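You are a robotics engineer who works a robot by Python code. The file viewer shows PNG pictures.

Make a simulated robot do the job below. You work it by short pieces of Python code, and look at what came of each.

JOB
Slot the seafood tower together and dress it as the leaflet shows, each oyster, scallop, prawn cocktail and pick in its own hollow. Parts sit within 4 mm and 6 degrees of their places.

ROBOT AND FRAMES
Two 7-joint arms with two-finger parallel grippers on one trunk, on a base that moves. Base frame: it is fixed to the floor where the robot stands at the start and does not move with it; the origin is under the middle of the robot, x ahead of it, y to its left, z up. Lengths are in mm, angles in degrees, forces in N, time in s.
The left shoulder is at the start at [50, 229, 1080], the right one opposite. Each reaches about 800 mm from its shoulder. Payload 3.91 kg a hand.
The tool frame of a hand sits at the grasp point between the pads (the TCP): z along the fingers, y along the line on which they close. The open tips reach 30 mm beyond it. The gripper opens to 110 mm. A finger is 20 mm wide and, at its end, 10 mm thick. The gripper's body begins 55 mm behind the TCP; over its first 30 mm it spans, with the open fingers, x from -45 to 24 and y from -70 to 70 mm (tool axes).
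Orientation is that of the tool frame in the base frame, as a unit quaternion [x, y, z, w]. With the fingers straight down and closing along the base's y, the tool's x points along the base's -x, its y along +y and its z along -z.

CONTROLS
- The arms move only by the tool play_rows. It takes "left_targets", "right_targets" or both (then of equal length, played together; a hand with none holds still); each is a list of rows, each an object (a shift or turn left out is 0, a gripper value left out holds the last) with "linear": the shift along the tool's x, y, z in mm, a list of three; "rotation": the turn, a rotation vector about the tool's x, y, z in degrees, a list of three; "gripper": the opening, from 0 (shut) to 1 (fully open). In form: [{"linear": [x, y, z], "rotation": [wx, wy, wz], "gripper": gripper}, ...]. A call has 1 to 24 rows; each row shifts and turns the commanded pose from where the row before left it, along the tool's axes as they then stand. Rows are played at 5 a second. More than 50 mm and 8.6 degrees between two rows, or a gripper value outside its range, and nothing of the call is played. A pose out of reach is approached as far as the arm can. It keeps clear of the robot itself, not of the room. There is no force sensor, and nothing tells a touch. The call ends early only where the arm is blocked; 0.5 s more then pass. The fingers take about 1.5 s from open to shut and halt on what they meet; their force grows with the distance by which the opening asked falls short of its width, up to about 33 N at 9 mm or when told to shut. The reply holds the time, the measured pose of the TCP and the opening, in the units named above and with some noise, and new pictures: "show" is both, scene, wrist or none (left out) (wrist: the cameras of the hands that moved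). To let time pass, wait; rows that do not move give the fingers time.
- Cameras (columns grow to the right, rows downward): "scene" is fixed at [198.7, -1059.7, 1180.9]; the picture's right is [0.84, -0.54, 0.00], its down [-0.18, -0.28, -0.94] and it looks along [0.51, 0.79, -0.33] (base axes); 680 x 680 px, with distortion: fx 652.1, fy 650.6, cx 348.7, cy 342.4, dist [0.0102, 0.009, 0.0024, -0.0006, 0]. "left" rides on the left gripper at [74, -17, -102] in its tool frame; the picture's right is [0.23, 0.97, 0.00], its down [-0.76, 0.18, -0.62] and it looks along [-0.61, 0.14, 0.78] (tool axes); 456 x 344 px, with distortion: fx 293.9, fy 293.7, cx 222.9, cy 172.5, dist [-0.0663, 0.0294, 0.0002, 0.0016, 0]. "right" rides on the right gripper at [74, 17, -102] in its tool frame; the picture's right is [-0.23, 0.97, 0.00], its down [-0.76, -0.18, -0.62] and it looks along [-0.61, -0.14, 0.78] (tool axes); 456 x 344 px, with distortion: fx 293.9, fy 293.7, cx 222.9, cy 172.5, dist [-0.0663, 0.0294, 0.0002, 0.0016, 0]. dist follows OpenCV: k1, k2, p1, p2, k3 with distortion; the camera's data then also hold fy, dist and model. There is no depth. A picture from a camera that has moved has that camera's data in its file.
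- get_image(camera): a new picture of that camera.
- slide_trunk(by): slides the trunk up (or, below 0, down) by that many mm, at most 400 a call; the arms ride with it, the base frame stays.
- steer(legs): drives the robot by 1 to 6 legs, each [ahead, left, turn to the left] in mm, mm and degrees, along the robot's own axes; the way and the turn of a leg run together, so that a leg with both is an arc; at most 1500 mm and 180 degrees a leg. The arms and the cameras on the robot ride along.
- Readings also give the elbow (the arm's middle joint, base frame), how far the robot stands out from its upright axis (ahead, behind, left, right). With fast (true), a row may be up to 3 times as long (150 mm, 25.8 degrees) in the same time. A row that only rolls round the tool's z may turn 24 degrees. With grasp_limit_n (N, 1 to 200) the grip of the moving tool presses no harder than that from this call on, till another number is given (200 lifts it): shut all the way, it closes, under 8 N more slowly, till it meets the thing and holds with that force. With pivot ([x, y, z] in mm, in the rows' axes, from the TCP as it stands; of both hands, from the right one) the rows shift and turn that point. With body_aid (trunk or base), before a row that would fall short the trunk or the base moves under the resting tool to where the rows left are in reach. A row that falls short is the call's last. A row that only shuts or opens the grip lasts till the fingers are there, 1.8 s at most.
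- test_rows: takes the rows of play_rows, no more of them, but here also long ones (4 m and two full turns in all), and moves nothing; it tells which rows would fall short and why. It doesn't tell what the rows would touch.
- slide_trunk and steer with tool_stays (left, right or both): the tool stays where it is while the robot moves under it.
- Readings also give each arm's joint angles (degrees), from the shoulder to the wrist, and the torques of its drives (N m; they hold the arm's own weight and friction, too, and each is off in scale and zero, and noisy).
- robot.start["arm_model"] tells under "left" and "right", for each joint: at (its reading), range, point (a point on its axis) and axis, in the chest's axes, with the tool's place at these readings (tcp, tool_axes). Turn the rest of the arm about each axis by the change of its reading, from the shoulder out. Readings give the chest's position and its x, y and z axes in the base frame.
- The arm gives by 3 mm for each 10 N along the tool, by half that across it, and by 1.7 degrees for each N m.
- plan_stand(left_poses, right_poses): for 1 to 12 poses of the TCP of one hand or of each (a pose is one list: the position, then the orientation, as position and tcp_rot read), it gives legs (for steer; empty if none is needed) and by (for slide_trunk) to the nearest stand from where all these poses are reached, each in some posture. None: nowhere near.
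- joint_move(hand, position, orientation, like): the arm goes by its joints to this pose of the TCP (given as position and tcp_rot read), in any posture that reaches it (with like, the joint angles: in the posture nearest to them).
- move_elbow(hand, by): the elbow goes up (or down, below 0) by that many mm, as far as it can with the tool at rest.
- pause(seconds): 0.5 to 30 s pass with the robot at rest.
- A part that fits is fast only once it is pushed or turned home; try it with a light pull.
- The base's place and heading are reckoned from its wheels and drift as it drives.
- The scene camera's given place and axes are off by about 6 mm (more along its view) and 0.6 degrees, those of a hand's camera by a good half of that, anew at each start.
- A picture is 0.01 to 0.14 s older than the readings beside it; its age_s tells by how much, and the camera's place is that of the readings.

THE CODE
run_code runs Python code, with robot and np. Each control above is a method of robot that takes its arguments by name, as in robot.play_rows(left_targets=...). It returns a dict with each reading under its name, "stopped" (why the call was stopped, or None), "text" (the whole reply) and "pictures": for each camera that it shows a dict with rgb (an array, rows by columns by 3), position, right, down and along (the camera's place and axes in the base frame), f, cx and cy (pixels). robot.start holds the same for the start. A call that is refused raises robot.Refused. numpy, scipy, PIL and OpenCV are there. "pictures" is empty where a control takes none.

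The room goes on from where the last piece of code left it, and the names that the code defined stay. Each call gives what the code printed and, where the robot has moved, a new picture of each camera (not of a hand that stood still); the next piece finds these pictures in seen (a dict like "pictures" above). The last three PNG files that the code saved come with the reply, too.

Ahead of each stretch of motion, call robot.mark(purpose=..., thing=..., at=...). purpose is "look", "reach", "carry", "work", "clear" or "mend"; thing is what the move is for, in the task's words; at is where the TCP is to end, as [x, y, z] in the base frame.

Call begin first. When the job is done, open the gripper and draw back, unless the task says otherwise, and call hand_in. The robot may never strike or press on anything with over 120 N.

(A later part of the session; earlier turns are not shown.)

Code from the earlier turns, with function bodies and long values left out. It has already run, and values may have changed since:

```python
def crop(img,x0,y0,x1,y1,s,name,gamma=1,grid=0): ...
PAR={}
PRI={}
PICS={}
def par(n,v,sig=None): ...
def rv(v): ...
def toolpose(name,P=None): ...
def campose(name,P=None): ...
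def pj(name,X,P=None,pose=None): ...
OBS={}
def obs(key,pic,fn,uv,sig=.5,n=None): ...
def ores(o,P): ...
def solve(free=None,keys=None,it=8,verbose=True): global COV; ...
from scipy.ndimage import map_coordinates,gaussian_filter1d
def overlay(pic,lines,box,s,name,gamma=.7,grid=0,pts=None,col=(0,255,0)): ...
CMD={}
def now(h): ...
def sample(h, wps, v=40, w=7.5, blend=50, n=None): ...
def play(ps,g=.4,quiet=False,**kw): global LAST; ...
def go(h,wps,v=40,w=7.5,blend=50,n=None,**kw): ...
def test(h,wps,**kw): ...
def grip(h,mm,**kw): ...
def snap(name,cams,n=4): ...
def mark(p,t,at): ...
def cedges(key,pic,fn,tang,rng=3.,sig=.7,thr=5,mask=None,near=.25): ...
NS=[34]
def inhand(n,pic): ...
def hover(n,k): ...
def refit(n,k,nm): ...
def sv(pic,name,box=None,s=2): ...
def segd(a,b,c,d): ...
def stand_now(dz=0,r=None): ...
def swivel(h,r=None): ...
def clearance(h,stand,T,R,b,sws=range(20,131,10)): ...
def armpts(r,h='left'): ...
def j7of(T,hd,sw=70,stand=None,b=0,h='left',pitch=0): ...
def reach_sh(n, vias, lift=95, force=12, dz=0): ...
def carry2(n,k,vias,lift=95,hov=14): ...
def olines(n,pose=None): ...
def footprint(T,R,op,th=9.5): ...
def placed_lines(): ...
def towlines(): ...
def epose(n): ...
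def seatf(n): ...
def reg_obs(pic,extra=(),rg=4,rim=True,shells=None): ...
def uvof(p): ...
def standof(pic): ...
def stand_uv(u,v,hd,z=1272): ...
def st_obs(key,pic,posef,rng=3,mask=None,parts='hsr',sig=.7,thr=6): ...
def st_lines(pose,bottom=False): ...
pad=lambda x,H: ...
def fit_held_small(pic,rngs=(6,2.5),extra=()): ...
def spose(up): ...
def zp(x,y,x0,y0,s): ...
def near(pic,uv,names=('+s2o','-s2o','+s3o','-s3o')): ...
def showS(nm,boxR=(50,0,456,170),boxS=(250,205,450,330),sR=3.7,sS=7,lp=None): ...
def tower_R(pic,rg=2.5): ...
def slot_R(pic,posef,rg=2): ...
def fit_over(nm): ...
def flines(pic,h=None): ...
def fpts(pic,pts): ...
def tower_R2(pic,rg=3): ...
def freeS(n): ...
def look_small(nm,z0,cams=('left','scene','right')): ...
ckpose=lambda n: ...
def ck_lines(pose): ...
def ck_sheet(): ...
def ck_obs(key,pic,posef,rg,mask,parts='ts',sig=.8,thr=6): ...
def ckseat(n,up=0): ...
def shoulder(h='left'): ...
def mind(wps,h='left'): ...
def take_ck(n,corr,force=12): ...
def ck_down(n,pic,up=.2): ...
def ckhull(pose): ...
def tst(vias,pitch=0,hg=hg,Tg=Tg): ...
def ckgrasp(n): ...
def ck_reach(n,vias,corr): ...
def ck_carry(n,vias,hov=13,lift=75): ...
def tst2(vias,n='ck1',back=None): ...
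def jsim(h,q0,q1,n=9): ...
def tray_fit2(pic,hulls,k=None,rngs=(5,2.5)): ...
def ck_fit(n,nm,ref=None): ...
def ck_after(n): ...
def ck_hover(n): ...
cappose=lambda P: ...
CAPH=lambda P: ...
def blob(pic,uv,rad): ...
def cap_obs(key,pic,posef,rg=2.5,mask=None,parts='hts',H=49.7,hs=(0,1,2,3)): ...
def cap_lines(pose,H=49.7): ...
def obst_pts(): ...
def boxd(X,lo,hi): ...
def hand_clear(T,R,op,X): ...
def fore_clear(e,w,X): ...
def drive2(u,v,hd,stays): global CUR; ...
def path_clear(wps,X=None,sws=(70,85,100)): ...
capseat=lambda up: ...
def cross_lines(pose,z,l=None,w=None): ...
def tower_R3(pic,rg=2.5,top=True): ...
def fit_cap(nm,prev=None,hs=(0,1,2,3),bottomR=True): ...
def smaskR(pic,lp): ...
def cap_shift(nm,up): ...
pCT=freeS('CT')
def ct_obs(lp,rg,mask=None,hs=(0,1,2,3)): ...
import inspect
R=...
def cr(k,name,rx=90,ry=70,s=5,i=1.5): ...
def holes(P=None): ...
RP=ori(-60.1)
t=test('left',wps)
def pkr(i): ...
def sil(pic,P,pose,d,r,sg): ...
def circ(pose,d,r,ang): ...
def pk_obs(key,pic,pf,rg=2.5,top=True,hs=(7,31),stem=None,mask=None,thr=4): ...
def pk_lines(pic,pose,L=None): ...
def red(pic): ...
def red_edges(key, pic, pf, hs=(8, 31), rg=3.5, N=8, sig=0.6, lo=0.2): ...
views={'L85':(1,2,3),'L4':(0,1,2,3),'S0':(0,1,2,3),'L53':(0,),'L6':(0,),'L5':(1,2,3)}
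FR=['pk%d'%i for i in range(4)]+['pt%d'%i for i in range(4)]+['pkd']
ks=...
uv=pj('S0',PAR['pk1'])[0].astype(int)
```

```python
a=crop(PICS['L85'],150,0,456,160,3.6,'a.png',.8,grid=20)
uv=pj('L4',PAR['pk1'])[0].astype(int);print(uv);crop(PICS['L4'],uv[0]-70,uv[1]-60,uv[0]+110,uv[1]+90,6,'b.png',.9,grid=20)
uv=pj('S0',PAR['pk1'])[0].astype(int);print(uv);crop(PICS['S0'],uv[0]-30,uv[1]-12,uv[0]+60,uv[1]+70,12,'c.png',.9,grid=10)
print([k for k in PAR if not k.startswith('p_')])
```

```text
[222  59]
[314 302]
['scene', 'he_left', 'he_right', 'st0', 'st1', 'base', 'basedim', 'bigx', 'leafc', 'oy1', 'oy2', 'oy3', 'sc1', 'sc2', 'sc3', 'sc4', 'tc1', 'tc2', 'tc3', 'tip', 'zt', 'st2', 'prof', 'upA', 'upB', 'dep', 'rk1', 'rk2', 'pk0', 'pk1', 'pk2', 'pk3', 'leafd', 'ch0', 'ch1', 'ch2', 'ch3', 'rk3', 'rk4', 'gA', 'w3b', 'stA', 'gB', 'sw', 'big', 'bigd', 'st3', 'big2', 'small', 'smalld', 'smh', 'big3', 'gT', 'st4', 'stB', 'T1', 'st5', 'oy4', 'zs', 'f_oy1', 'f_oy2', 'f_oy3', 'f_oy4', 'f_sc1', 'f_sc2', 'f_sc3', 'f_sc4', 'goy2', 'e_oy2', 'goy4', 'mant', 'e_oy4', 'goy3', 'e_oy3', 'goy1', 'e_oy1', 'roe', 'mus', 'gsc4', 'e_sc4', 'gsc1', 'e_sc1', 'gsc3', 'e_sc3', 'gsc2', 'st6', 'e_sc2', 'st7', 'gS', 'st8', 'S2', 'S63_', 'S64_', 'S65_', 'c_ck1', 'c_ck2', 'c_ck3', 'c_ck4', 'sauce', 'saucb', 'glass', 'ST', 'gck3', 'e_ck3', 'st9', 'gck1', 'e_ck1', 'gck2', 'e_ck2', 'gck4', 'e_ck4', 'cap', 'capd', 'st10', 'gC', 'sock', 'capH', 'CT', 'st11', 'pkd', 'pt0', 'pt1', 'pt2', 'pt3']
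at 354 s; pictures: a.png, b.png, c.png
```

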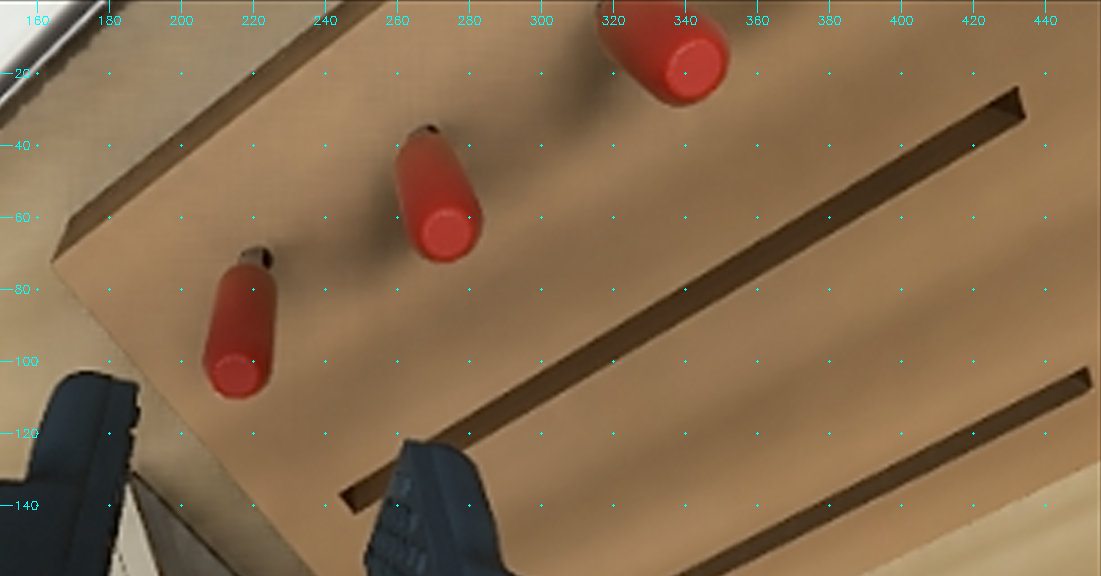

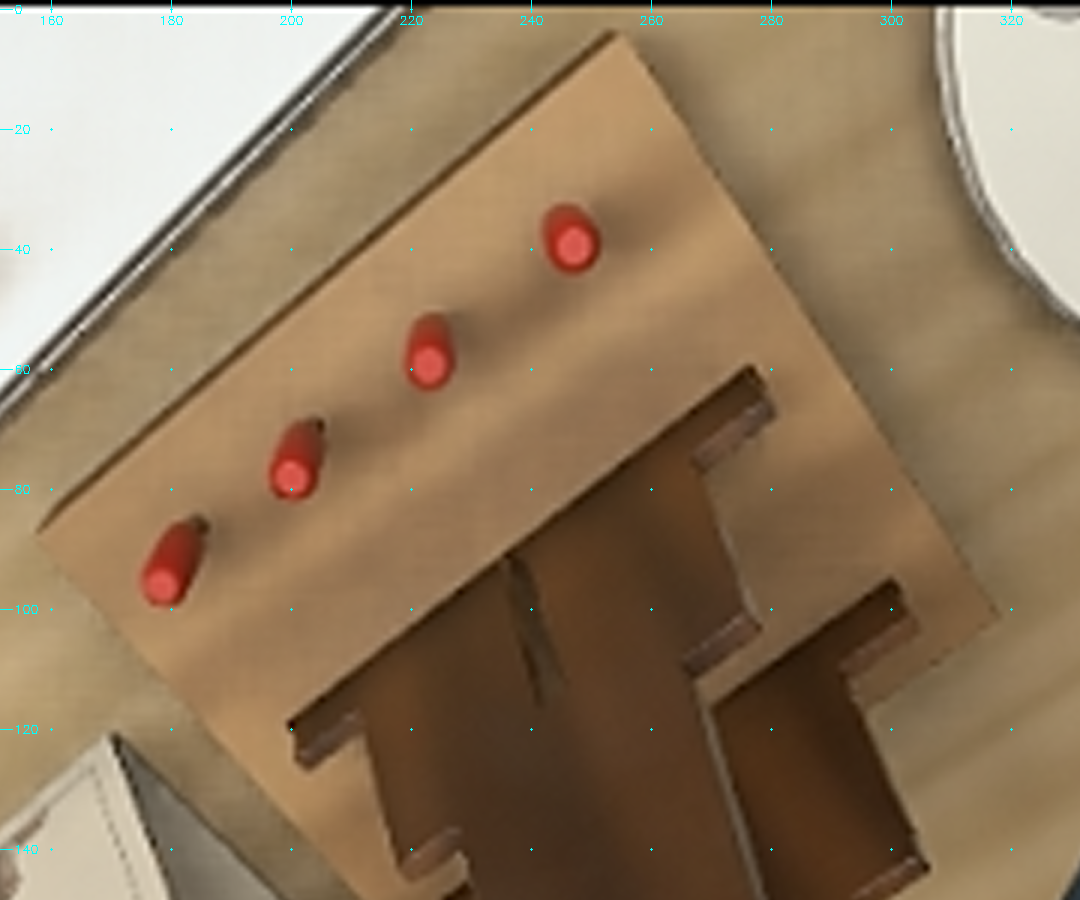

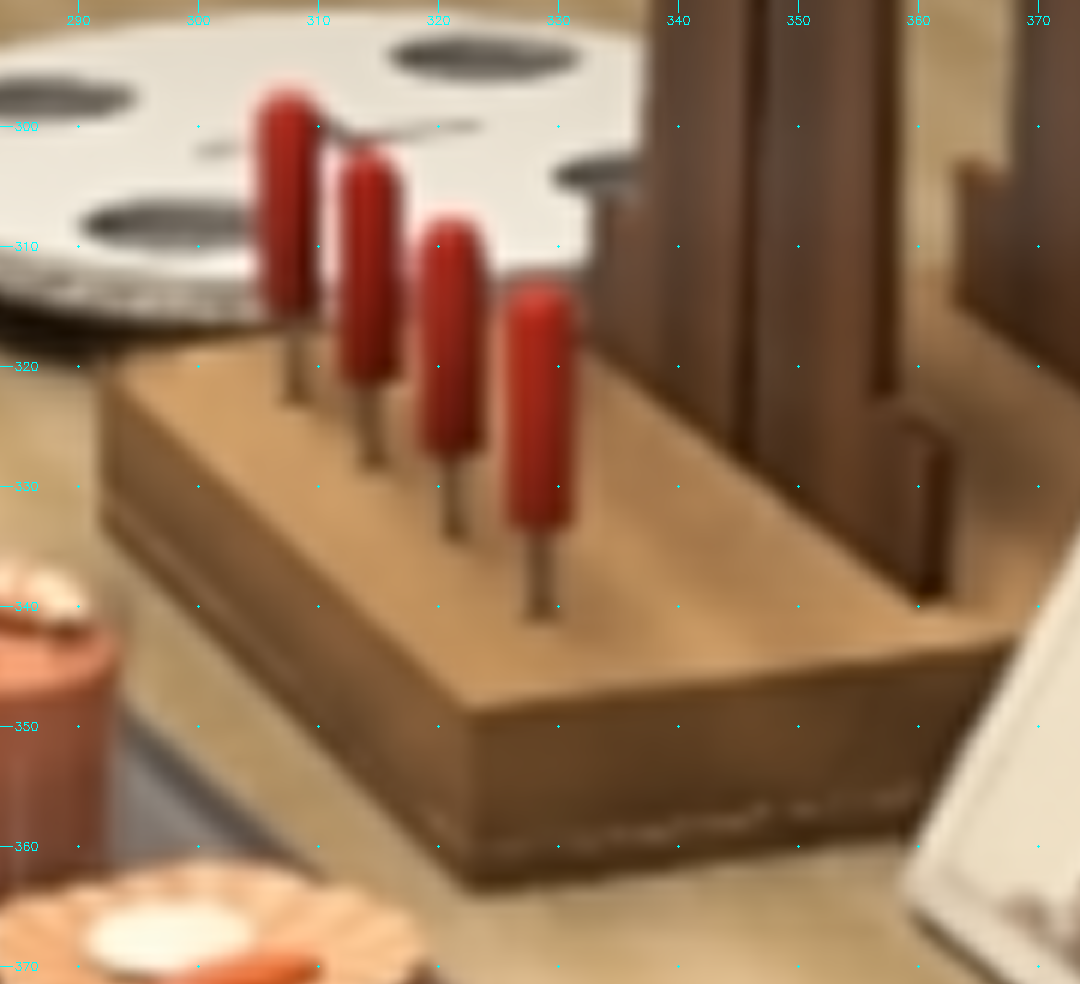

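```python
for k in ['rk1','rk2','rk3','rk4']: print(k,PAR[k],[(o,OBS[o]['uv']) for o in OBS if o.startswith(k)])
for k in [k for k in OBS if k[:2]=='pk' and 'h' in k[3:4]]: del OBS[k]
f=lambda x,y,x0,y0,s:(x0+x/s-.5,y0+y/s-.5)
par('rh',[821.6,-18.7,782,78.8,40.],[10,10,10,3,1])
def rhole(P,i): r=P['rh'];a=np.radians(r[3]);return r[:3]+(1.5-i)*r[4]*np.array([np.cos(a),np.sin(a),0])
H={'S0':{0:f(296,401,284,290,12),1:f(372,465,284,290,12),2:f(454,537,284,290,12),3:f(540,617,284,290,12)},
 'L53':{0:(99.3,146.7)},'L4':{3:f(198,526,152,-1,6),2:f(315,428,152,-1,6)},'L85':{3:f(172,397,190,0,5.5),2:f(429,212,190,0,5.5)}}
ks=[]
for v in H:
    for i,uv in H[v].items(): obs('rh%d@'%i+v,v,lambda P,i=i:rhole(P,i),uv,.6);ks.append('rh%d@'%i+v)
par('rc',[770,-110],20);par('rs1',[870,-100],30);par('rs2',[900,60],30)
def rp(n): return lambda P:np.r_[P[n],P['rh'][2]]
for n,d in {'rc':{'L85':f(52,262,150,0,3.6),'L4':f(37,534,152,-1,6),'S0':f(472,710,284,290,12)},'rs1':{'L85':f(338,494,150,0,3.6),'L4':f(286,723,152,-1,6)},'rs2':{'L85':f(1018,86,150,0,3.6),'L4':f(753,364,152,-1,6)}}.items():
    for v,uv in d.items(): obs(n+'@'+v,v,rp(n),uv,.6);ks.append(n+'@'+v)
RKS=ks;tops=[k for k in OBS if k.startswith('pk') and '@' in k]
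solve(['rh','rc','rs1','rs2','p_L85','p_L84','st11']+['pk%d'%i for i in range(4)],ks+tops+[k for k in OBS if k.endswith('L84')])
print(PAR['rh'],COV['rh'],PAR['st11'],PAR['p_L85'])
for i in range(4): d=PAR['pk%d'%i]-rhole(PAR,i);print(i,rhole(PAR,i),d,RP.T@d)
```

```text
rk1 [ 781.99 -104.11  783.58] [('rk1@S0', array([[322.7, 348.7]])), ('rk1@L4', array([[157.5,  87.3]])), ('rk1@L5', array([[ 84. , 141.7]])), ('rk1@L11', array([[142.5,  94.3]])), ('rk1@L34', array([[398. , 191.5]]))]
rk2 [820.29  78.9  779.27] [('rk2@S0', array([[292. , 321.7]])), ('rk2@L4', array([[255. ,   6.7]])), ('rk2@L19', array([[362.7,  68.7]]))]
rk3 [993.49  47.47 786.02] [('rk3@L4', array([[318. , 101.5]])), ('rk3@L5', array([[240.3,  26.7]]))]
rk4 [ 959.07 -139.75  779.32] [('rk4@L4', array([[227. , 164.3]])), ('rk4@L5', array([[212.3, 165. ]])), ('rk4@L11', array([[269.7, 121.5]]))]
rms px: {'rh0@S0': 0.14, 'rh1@S0': 0.13, 'rh2@S0': 0.13, 'rh3@S0': 0.1, 'rh0@L53': 0.26, 'rh3@L4': 0.2, 'rh2@L4': 0.25, 'rh3@L85': 0.29, 'rh2@L85': 0.37, 'rc@L85': 0.05, 'rc@L4': 0.26, 'rc@S0': 0.4, 'rs1@L85': 0.11, 'rs1@L4': 0.2, 'rs2@L85': 0.1, 'rs2@L4': 0.27, 'pk0@S0': 0.19, 'pk0@L4': 0.23, 'pk1@S0': 0.18, 'pk1@L4': 0.07, 'pk2@S0': 0.4, 'pk2@L4': 0.2, 'pk3@S0': 0.19, 'pk3@L4': 0.35, 'pk1@L5': 0.23, 'pk2@L5': 0.2, 'pk3@L5': 0.15, 'pk1@L11': 0.11, 'pk2@L11': 0.14, 'pk3@L11': 0.13, 'pk3@L85': 0.19, 'pk2@L85': 0.2, 'pk1@L85': 0.15, 'pk0@L53': 0.17, 'pk0@L6': 0.77, 'rroesc1L84': 0.47, 'rmussc1L84': 0.29, 'rroesc3L84': 0.53, 'rmussc3L84': 0.42, 'rmantoy2L84': 0.82, 'frL84': 0.91}
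[824.   -16.25 782.85  78.97  39.85] [0.3  0.35 0.47 0.34 0.28] [4.72 0.02 0.96] [-0.26 -0.01 -0.53 -0.   -0.   -0.01]
0 [835.45  42.43 782.85] [-2.46 -2.22 53.86] [ -0.7   -3.24 -53.86]
1 [827.82   3.31 782.85] [-2.22 -2.38 54.59] [ -0.96  -3.11 -54.59]
2 [820.19 -35.8  782.85] [-2.27 -2.53 54.44] [ -1.06  -3.23 -54.44]
3 [812.56 -74.92 782.85] [-2.33 -2.61 54.64] [ -1.1   -3.32 -54.64]
at 354 s; pictures: none, as the robot has not moved
```

```python
for i in range(4):
    d=PAR['pk%d'%i]-rhole(PAR,i);d[:2]*=.72;PAR['pt%d'%i][:]=np.degrees([-d[1]/d[2],d[0]/d[2]])
PAR['pkd'][2]=40;PRI['pkd'][0][:3]=[5.6,3.6,40]
def pgrasp(i,xo=0,dep=21):
    T=rhole(PAR,i)+RP@np.array([-.8-xo,-.6,0]);T[2]=837.4-dep+25.5;return T
T=pgrasp(3);T0=now('left')[0];print(T0,T)
mark('reach','pick',T);go('left',[(T+[0,0,30],RP),(T,RP)],v=90,quiet=True)
NS[0]+=1;snap(str(NS[0]),['left']);n='L%d'%NS[0];t,R=toolpose(n,PAR);print(t,t-T,R.T@(PAR['pk3']-t),R.T@(rhole(PAR,3)-t))
overlay(n,sum([pk_lines(n,pkr(i)(PAR),54) for i in (1,2,3)],[]),(130,0,430,240),3.6,'a.png')
```

```text
[809.3  -73.02 900.01] [812.44 -75.91 841.9 ]
Traceback (most recent call last):
  File "code183", line 7, in <module>
    mark('reach','pick',T);go('left',[(T+[0,0,30],RP),(T,RP)],v=90,quiet=True)
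                           ~~^^^^^^^^^^^^^^^^^^^^^^^^^^^^^^^^^^^^^^^^^^^^^^^^^
  File "code12", line 78, in go
    def go(h,wps,v=40,w=7.5,blend=50,n=None,**kw): return play({h:sample(h,wps,v,w,blend,n)},**kw)
                                                          ~~~~^^^^^^^^^^^^^^^^^^^^^^^^^^^^^^^^^^^^
  File "code12", line 71, in play
    r=robot.play_rows(**{h+'_targets':torows(h,p[i:i+24]) for h,p in ps.items()},**kw);LAST=r
Refused: row 1 steps farther than a row can; nothing moved
at 354 s; pictures: scene
```

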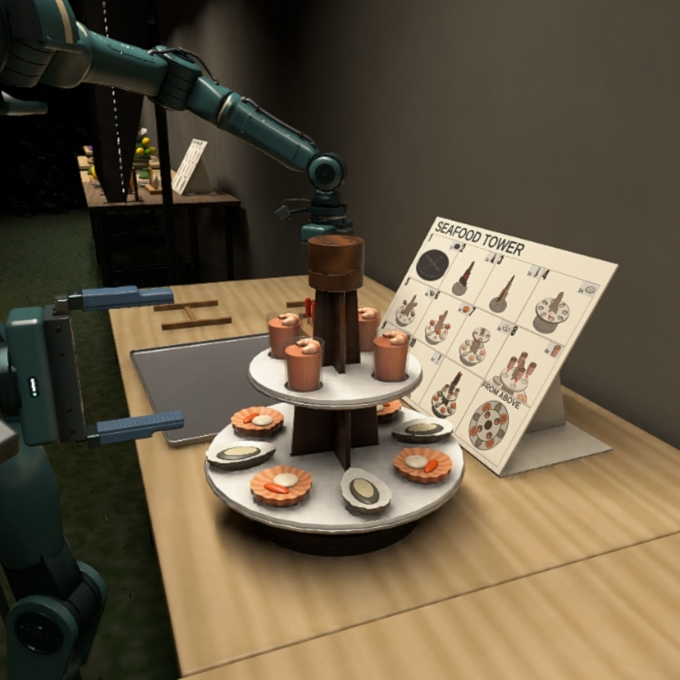

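```python
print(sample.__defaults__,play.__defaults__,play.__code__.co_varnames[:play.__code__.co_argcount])
mark('reach','pick',T);go('left',[(T+[0,0,30],RP),(T,RP)],v=15,quiet=True)
NS[0]+=1;snap(str(NS[0]),['left']);n='L%d'%NS[0];t,R=toolpose(n,PAR);print(t,t-T,R.T@(PAR['pk3']-t),R.T@(rhole(PAR,3)-t))
overlay(n,sum([pk_lines(n,pkr(i)(PAR),54) for i in (1,2,3)],[]),(130,0,430,240),3.6,'a.png')
```

```text
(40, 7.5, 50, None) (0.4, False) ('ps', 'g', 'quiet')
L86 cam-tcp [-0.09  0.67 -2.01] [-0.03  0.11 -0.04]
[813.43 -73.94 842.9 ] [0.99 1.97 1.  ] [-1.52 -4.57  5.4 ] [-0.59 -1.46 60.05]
at 355 s; pictures: scene, left, a.png
```

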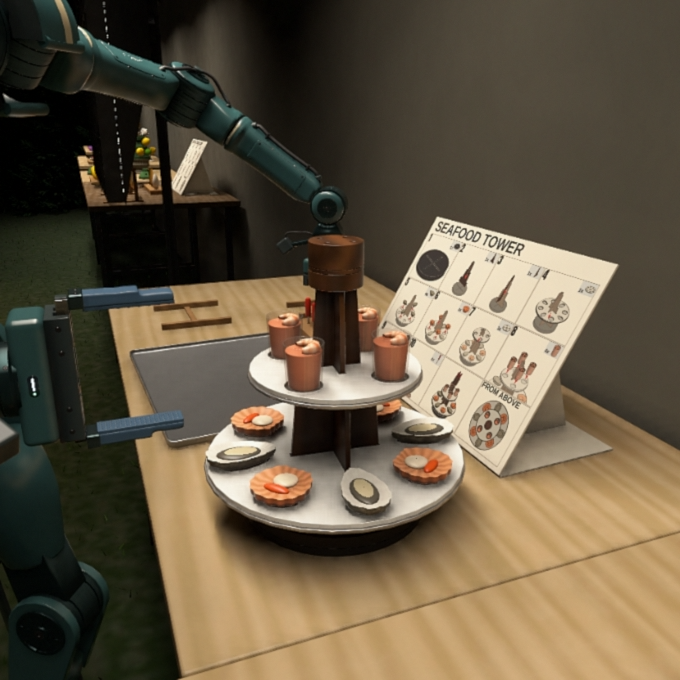

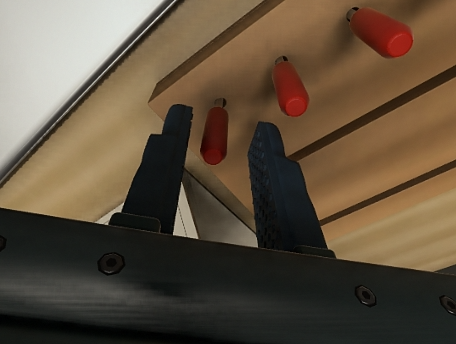

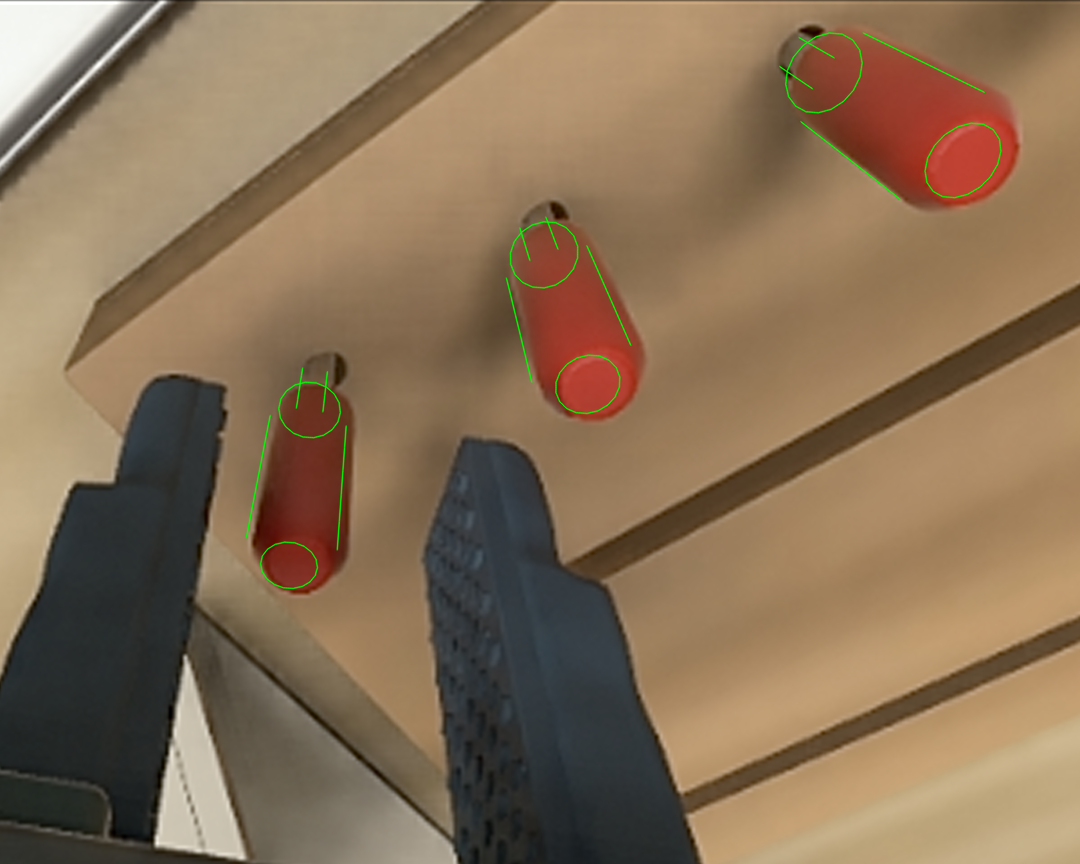

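```python
grip('left',0,grasp_limit_n=8)
NS[0]+=1;snap(str(NS[0]),['left']);n='L%d'%NS[0];t,R=toolpose(n,PAR);print(t,R.T@(rhole(PAR,3)-t))
overlay(n,pk_lines(n,(t+R@[-1.5,0,5.4],np.eye(3)),54),(150,70,300,200),6,'a.png')
HH=holes();print(HH,np.degrees(np.arctan2(HH[:,1]-PAR['CT'][1],HH[:,0]-PAR['CT'][0])))
```

```text
t 357.2 stopped None
left world [813.12 -74.07 842.1 ] meas-cmd [0.42 1.1  0.2 ] [ 0.12 -0.07  0.08] w 11.1 
  q [48.8, 77.1, -85.7, 69.2, 94.7, -53.4, -22.0] elbow [610.7, 50.6, 1210.0] 
  tq [7.4, 8.68, 3.77, -1.38, 0.12, 0.38, -0.2] chest [136.0, -209.4, 1268.4]
L87 cam-tcp [-0.09  0.67 -2.01] [-0.03  0.09 -0.04]
[813.43 -73.94 843.1 ] [-0.58 -1.46 60.25]
[[ 581.01 -485.09 1064.82]
 [ 555.04 -478.09 1064.81]
 [ 548.04 -504.06 1064.82]
 [ 574.01 -511.06 1064.83]] [  29.92  119.92 -150.08  -60.08]
at 357 s; pictures: scene, left, a.png
```

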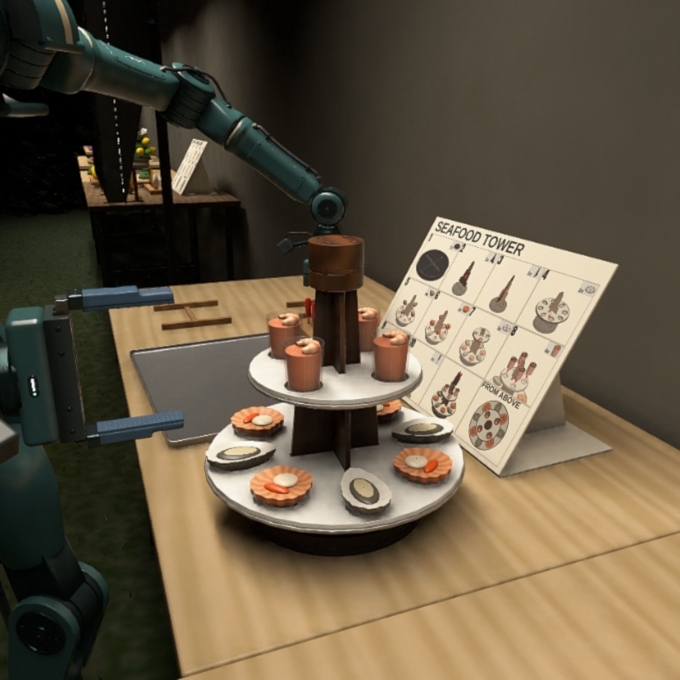

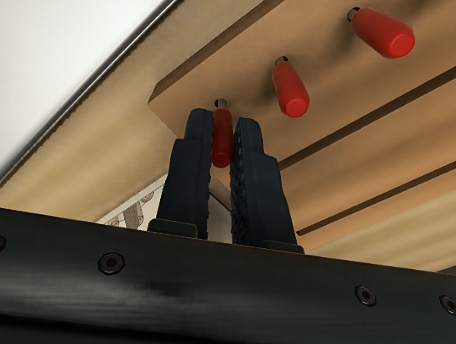

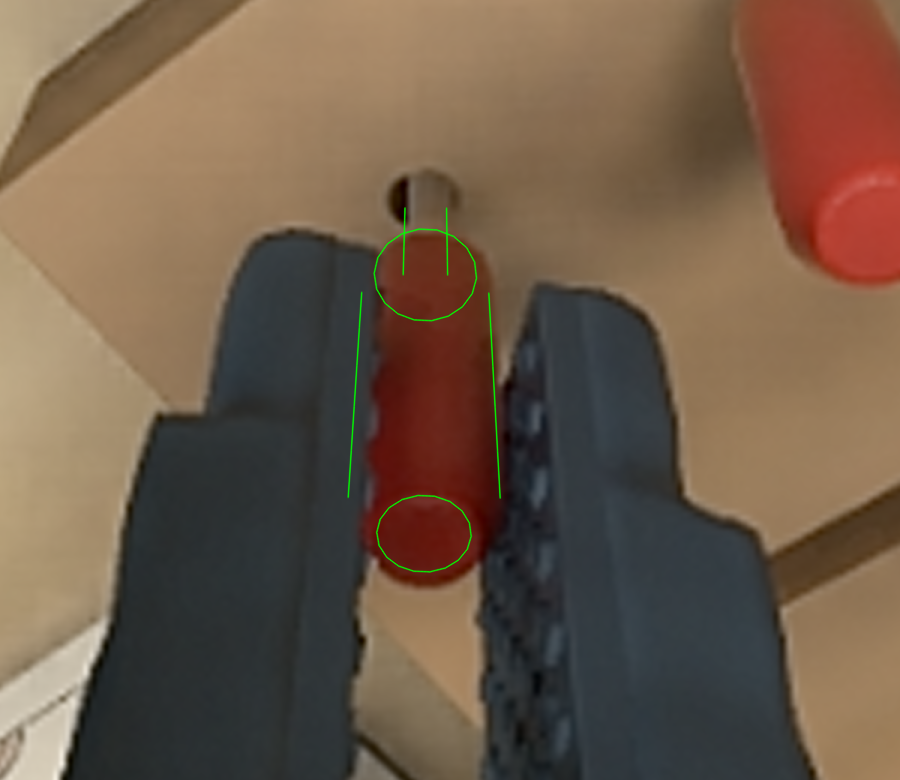

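```python
T0=now('left')[0];h=HH[2];HOV=np.r_[h[:2]-(RP@[-1,0,0])[:2],1172]
d=T0[:2]-h[:2];d/=np.linalg.norm(d)
up=[(T0+[0,0,40],RP)]
wps=[(T0+[0,0,110],RP),(np.r_[h[:2]+d*110,1185],RP),(HOV,RP)]
t=test('left',up+wps);print(mind(up+wps))
if 'every' in t:
    mark('carry','pick',np.r_[h[:2],1125])
    ps=sample('left',up,v=12)
    keep=CMD['left'];CMD['left']=(ps[-1][0],ps[-1][1]);ps2=sample('left',wps,v=42,blend=45);CMD['left']=keep
    print(len(ps),len(ps2),[round(np.linalg.norm(a[0]-b[0])) for a,b in zip((ps+ps2)[1:],(ps+ps2)[:-1])]);print(ps[0])
```

```text
18 rows: every row is in reach
(392, 515)
5 17 [10, 10, 10, 4, 24, 37, 36, 40, 40, 40, 40, 40, 40, 40, 40, 40, 39, 38, 39, 40, 16]
(array([810.35, -86.06, 847.98]), array([[-0.48,  0.87,  0.  ],
       [ 0.87,  0.48,  0.  ],
       [ 0.  ,  0.  , -1.  ]]), 0.0)
at 357 s; pictures: scene
```

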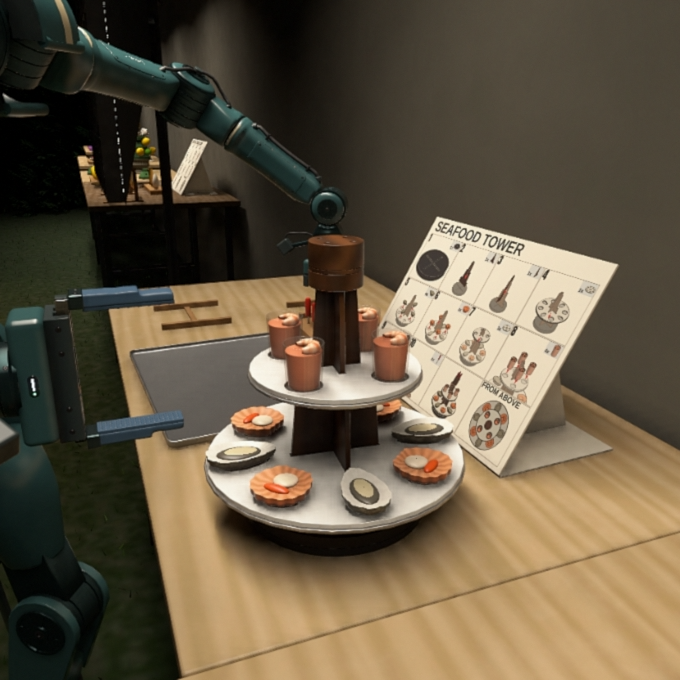

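```python
def pull_and(wps,zs=(6,16,28,42,60),v=42,blend=45):
    keep=CMD['left'];ps=[(keep[0]+[0,0,z],keep[1],0.0) for z in zs]
    CMD['left']=(ps[-1][0],ps[-1][1])
    try: ps2=sample('left',wps,v=v,blend=blend)
    finally: CMD['left']=keep
    return ps+ps2
ps=pull_and(wps);print([round(np.linalg.norm(a[0]-b[0])) for a,b in zip(ps[1:],ps[:-1])])
play({'left':ps})
NS[0]+=1;snap(str(NS[0]),['left','scene','right']);n=str(NS[0]);print(swivel('left'))
crop(PICS['L'+n],150,30,300,200,5.5,'a.png',.8,grid=10);crop(PICS['S'+n],290,120,380,260,7,'b.png',.7,grid=10);crop(PICS['R'+n],50,50,210,160,6,'c.png',.7,grid=10)
```

```text
[10, 12, 14, 18, 25, 36, 41, 41, 41, 41, 41, 41, 41, 41, 41, 41, 39, 40, 41, 16]
t 361.9 stopped None
left world [ 544.49 -502.95 1173.7 ] meas-cmd [-3.05  0.3   1.7 ] [0.06 0.1  0.14] w 11.1 
  q [93.6, 26.6, -79.2, 88.2, 93.0, -102.4, 49.9] elbow [620.7, -229.9, 1294.7] 
  tq [14.87, -0.32, 6.17, -1.19, 0.04, 0.42, -0.08] chest [136.1, -210.8, 1274.6]
L88 cam-tcp [-1.21  1.32  1.04] [ 0.03 -0.07 -0.11]
R88 cam-tcp [ 0.88  3.57 -0.45] [-0.01  0.1  -0.03]
(np.float64(7.505381744734478), 0, np.float64(80.0))
at 362 s; pictures: scene, left, a.png, b.png, c.png
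```

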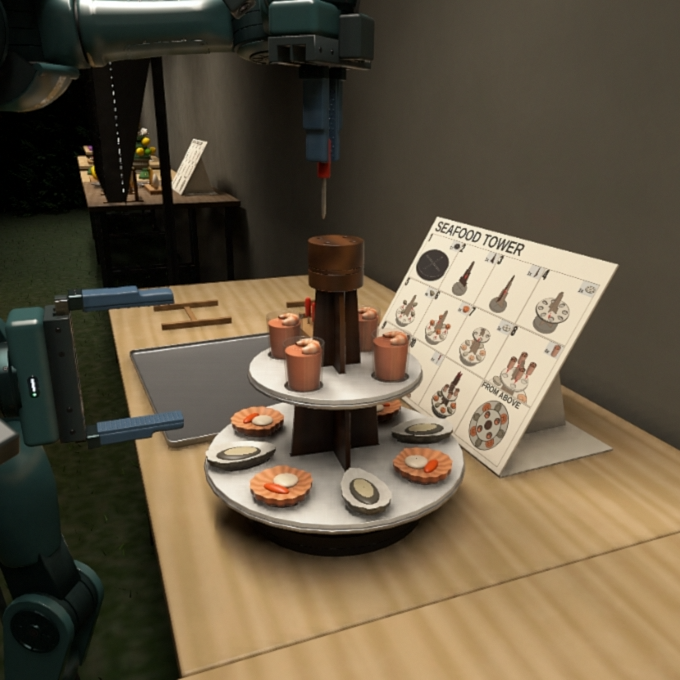

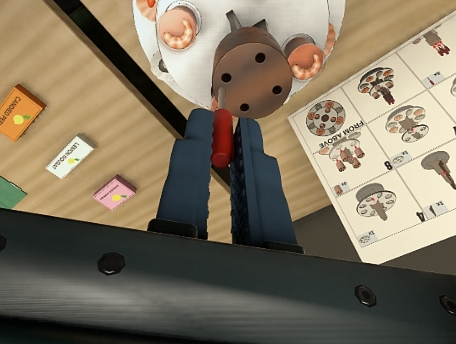

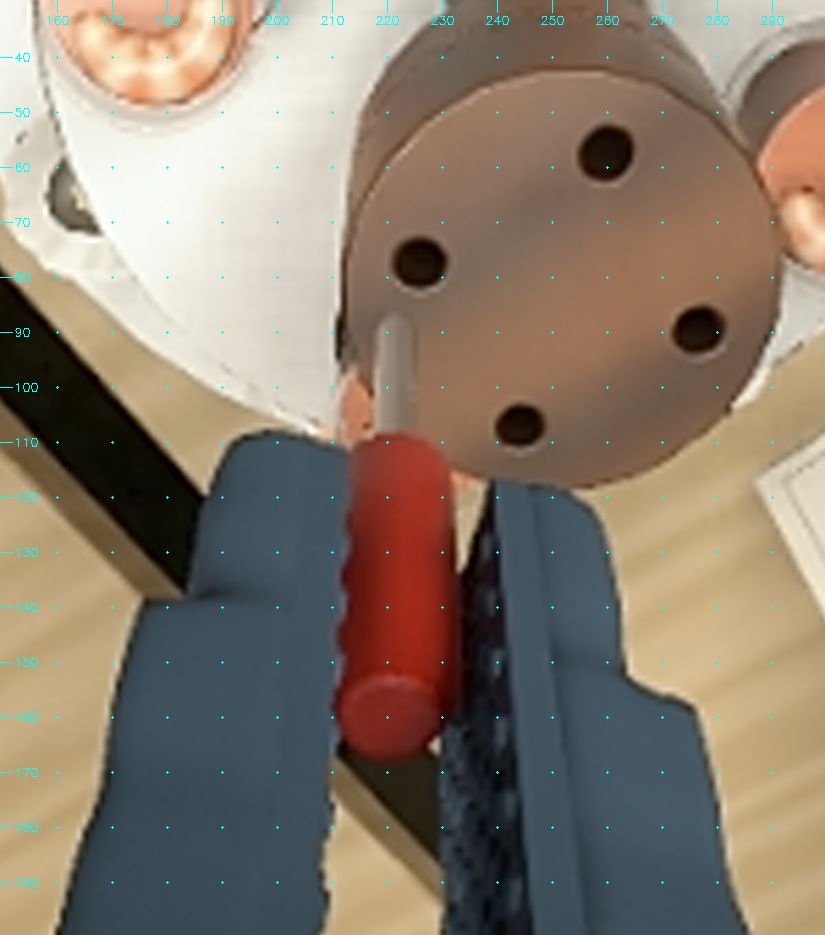

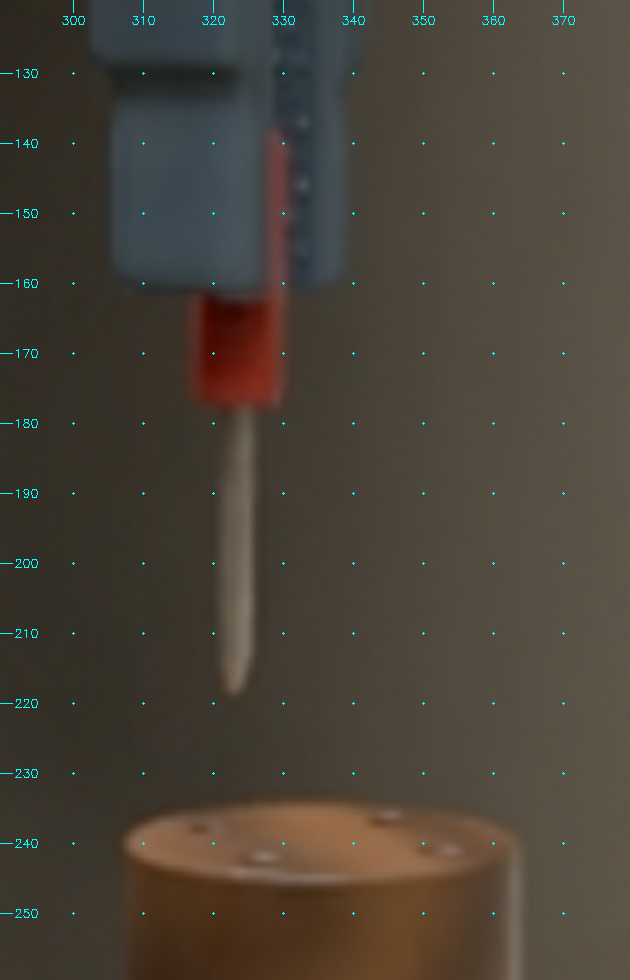

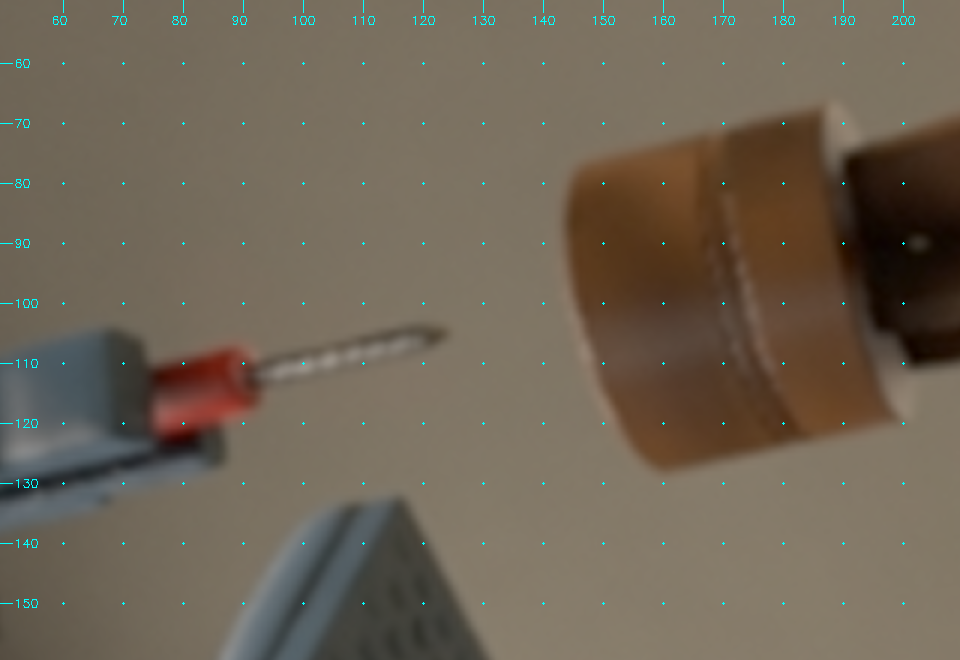

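```python
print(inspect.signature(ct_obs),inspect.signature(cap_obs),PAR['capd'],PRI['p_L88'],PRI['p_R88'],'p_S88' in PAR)
def capsil(pic,P,d,sg):
    return sil(pic,P,pCT(P),d,29.15,sg)
def cap_side(pic,rg=3):
    ks=[]
    for sg in (1,-1):
        d=np.linspace(4,44,12);fn=lambda P,e=0,sg=sg,d=d:capsil(pic,P,d+e,sg);k='cs%d'%sg+pic
        cedges(k,pic,fn,lambda P,fn=fn:fn(P,.2),rng=rg,sig=.5,thr=2.5);ks.append(k)
    c=campose(pic)[0]-pCT(PAR)[0];az=np.degrees(np.arctan2(c[1],c[0]))+15.1+(180 if c[2]>0 else 0)
    a=az+np.linspace(-60,60,14);fn=lambda P,e=0:circ(pCT(P),0,29.15,a+e);k='cst'+pic
    cedges(k,pic,fn,lambda P,fn=fn:fn(P,1),rng=rg,sig=.5,thr=2.5);ks.append(k)
    return [k for k in ks if k in OBS]
def cap_holes(pic,I=range(4),rad=7.5):
    ks=[]
    for i in I:
        uv=blob(pic,pj(pic,holes()[i])[0],rad);uv=blob(pic,uv,rad);k='chh%d'%i+pic;obs(k,pic,lambda P,i=i:holes(P)[i],uv,.3);ks.append(k)
    return ks
def capL(pic):
    a=np.arange(0,361,10.);P=pCT(PAR)
    return [circ(P,0,29.15,a)]+[capsil(pic,PAR,[0,48],s) for s in(1,-1)]+[circ((h,np.eye(3)),0,3.3,a) for h in holes()]
print(pj('L88',holes()))
kL=cap_holes('L88');print([OBS[k]['uv'] for k in kL])
solve(['st11','p_L88','p_L84','p_L85'],kL+[k for k in OBS if k.endswith('L84')]+[k for k in RKS+tops if 'L85' in k]);print(PAR['st11'],PAR['p_L88'])
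for rg in (5,3,2):
    kR=cap_side('R88',rg)+tower_R3('R88',rg,top=False);solve(['p_R88'],kR,verbose=rg==2)
print(PAR['p_R88'])
kS=cap_side('S88',2.5)
for k in kS: print(k,(ores(OBS[k],PAR)*OBS[k]['sig']).mean(),OBS[k]['n'].mean(0))
overlay('L88',capL('L88'),(190,30,300,130),7,'a.png');overlay('S88',capL('S88'),(295,220,375,300),9,'b.png');overlay('R88',capL('R88'),(130,55,215,140),8,'c.png')
```

```text
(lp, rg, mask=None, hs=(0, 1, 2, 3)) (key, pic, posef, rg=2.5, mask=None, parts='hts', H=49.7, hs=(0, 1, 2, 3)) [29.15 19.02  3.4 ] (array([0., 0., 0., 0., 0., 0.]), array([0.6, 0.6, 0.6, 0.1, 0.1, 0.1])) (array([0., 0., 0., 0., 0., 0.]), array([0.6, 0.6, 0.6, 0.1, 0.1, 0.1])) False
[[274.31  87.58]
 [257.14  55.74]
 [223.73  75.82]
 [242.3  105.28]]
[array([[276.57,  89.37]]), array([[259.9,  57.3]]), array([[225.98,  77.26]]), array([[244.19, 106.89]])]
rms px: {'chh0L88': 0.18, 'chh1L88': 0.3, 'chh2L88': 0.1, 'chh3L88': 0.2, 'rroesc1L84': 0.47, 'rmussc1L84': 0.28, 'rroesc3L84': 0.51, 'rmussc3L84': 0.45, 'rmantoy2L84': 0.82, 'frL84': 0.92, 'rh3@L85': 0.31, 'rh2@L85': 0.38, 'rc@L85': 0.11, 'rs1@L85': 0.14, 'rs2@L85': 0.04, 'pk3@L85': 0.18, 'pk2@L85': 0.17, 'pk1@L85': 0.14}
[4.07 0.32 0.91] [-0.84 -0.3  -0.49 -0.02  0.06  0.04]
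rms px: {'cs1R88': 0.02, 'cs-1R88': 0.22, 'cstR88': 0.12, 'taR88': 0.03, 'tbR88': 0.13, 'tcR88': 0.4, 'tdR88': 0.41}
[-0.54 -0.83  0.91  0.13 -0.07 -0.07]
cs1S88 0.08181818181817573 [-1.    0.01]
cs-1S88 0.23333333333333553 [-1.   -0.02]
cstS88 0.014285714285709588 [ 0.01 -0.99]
at 362 s; pictures: a.png, b.png, c.png
```

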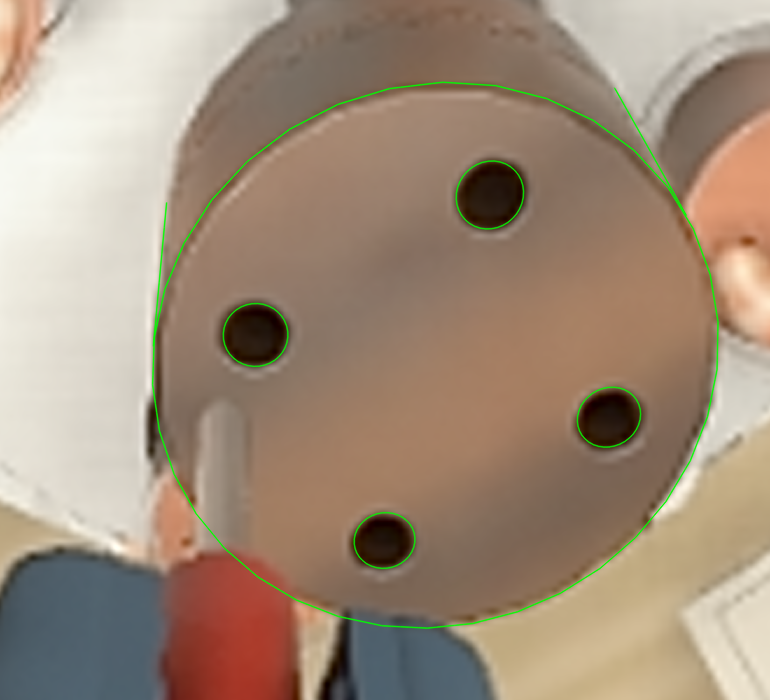

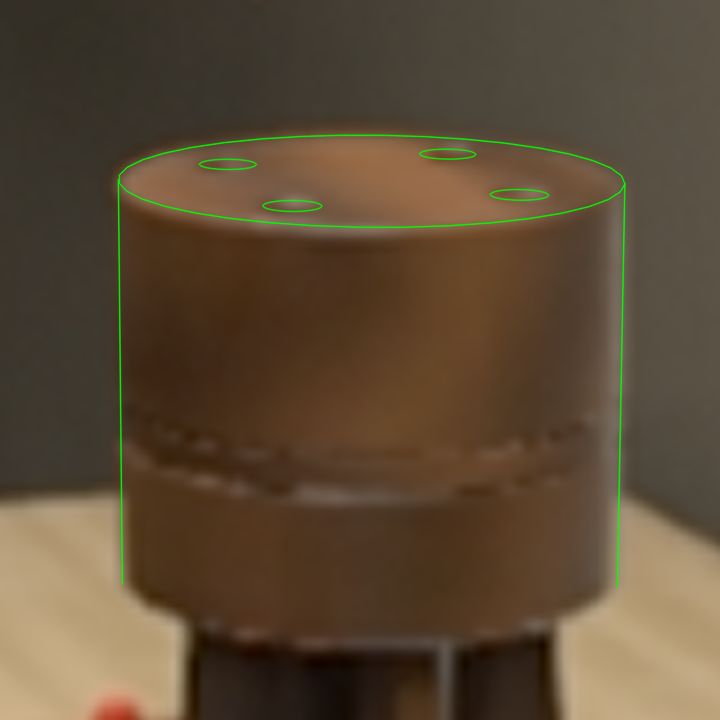

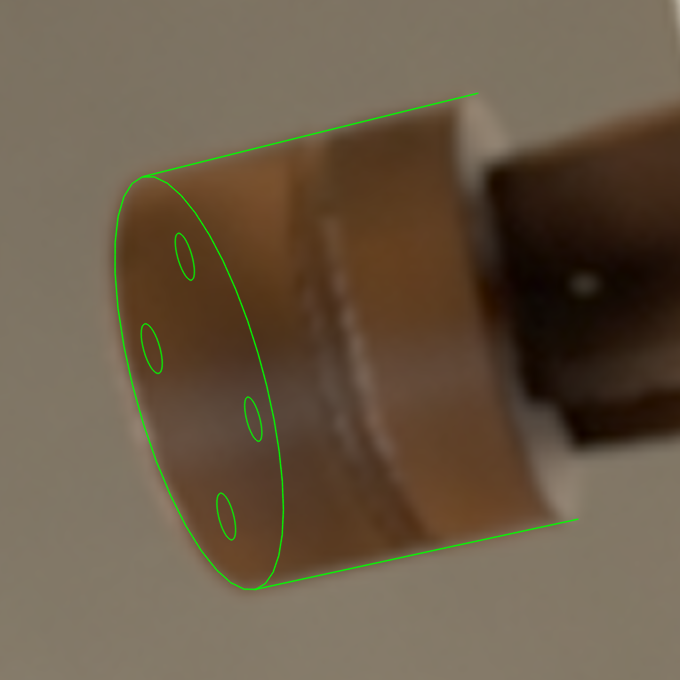

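```python
FL=np.diag([1.,-1,-1])
def hpk(k,lp):
    def f(P):
        T,R=toolpose(lp,P);g=P[k];return T+R@g[:3],R@rv([g[3],g[4],0])@FL
    return f
def along(pose,d): return pose[0]-pose[1][:,2]*d
PAR['pkd'][:5]=[5.6,3.6,38.5,2.2,81];PRI['pkd'][0][:5]=PAR['pkd'][:5]
par('hp3',[-1.5,0.3,5,0,1],[2,.6,2,1.5,3])
pf=hpk('hp3','L88')
obs('tip@S88','S88',lambda P:along(pf(P),P['pkd'][4]),(323.0,218.8),.4)
obs('tip@R88','R88',lambda P:along(pf(P),P['pkd'][4]),(124.0,105.0),.6)
obs('top@L88','L88',lambda P:pf(P)[0],(219.9,160.1),.5)
obs('hb@S88','S88',lambda P:along(pf(P),P['pkd'][2]),(323.4,177.2),.5)
obs('tip@L88','L88',lambda P:along(pf(P),P['pkd'][4]-1),(221.6,87.6),.8)
k0=['tip@S88','tip@R88','top@L88','hb@S88','tip@L88']
solve(['hp3','pkd'],k0);print(PAR['hp3'],PAR['pkd'])
for it in range(3):
    ks=pk_obs('hp','S88',pf,rg=1.8,top=False,hs=(26,36),stem=(43,73),thr=2.5)+pk_obs('hp','R88',pf,rg=1.8,top=False,hs=(26,35),stem=(43,73),thr=2.)+pk_obs('hp','L88',pf,rg=1.5,top=True,hs=None,stem=(55,74),thr=2.5)
    solve(['hp3','pkd'],k0+ks,verbose=it==2)
print(PAR['hp3'],COV['hp3'],PAR['pkd'],COV['pkd'])
P_=pf(PAR);tip=along(P_,PAR['pkd'][4]);print('tip-hole',tip-holes()[2],'axis',P_[1][:,2])
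for p_,box,s,nm in(('L88',(190,60,260,175),8,'a.png'),('S88',(300,130,350,250),8,'b.png'),('R88',(60,90,150,135),10,'c.png')): overlay(p_,pk_lines(p_,P_),box,s,nm)
```

```text
rms px: {'tip@S88': 0.43, 'tip@R88': 1.31, 'top@L88': 0.06, 'hb@S88': 0.14, 'tip@L88': 0.52}
[-1.64 -0.04  4.45  0.08  0.89] [  5.6    3.6   38.79   2.2   78.7    3.   785.5 ]
rms px: {'tip@S88': 0.43, 'tip@R88': 1.34, 'top@L88': 0.3, 'hb@S88': 0.18, 'tip@L88': 0.48, 'hph1S88': 0.37, 'hph-1S88': 0.13, 'hps1S88': 0.43, 'hps-1S88': 0.34, 'hph1R88': 0.46, 'hph-1R88': 0.14, 'hps1R88': 0.27, 'hps-1R88': 1.0, 'hptL88': 0.34, 'hps1L88': 0.23, 'hps-1L88': 0.34}
[-1.68  0.05  4.74  0.09  0.94] [0.22 0.1  0.34 0.12 0.27] [  5.76   4.09  38.51   1.88  78.42   3.   785.5 ] [0.11 0.07 0.57 0.07 0.53 0.5  2.  ]
tip-hole [-4.52  0.19 24.71] axis [ 0.01 -0.01  1.  ]
at 362 s; pictures: a.png, b.png, c.png
```

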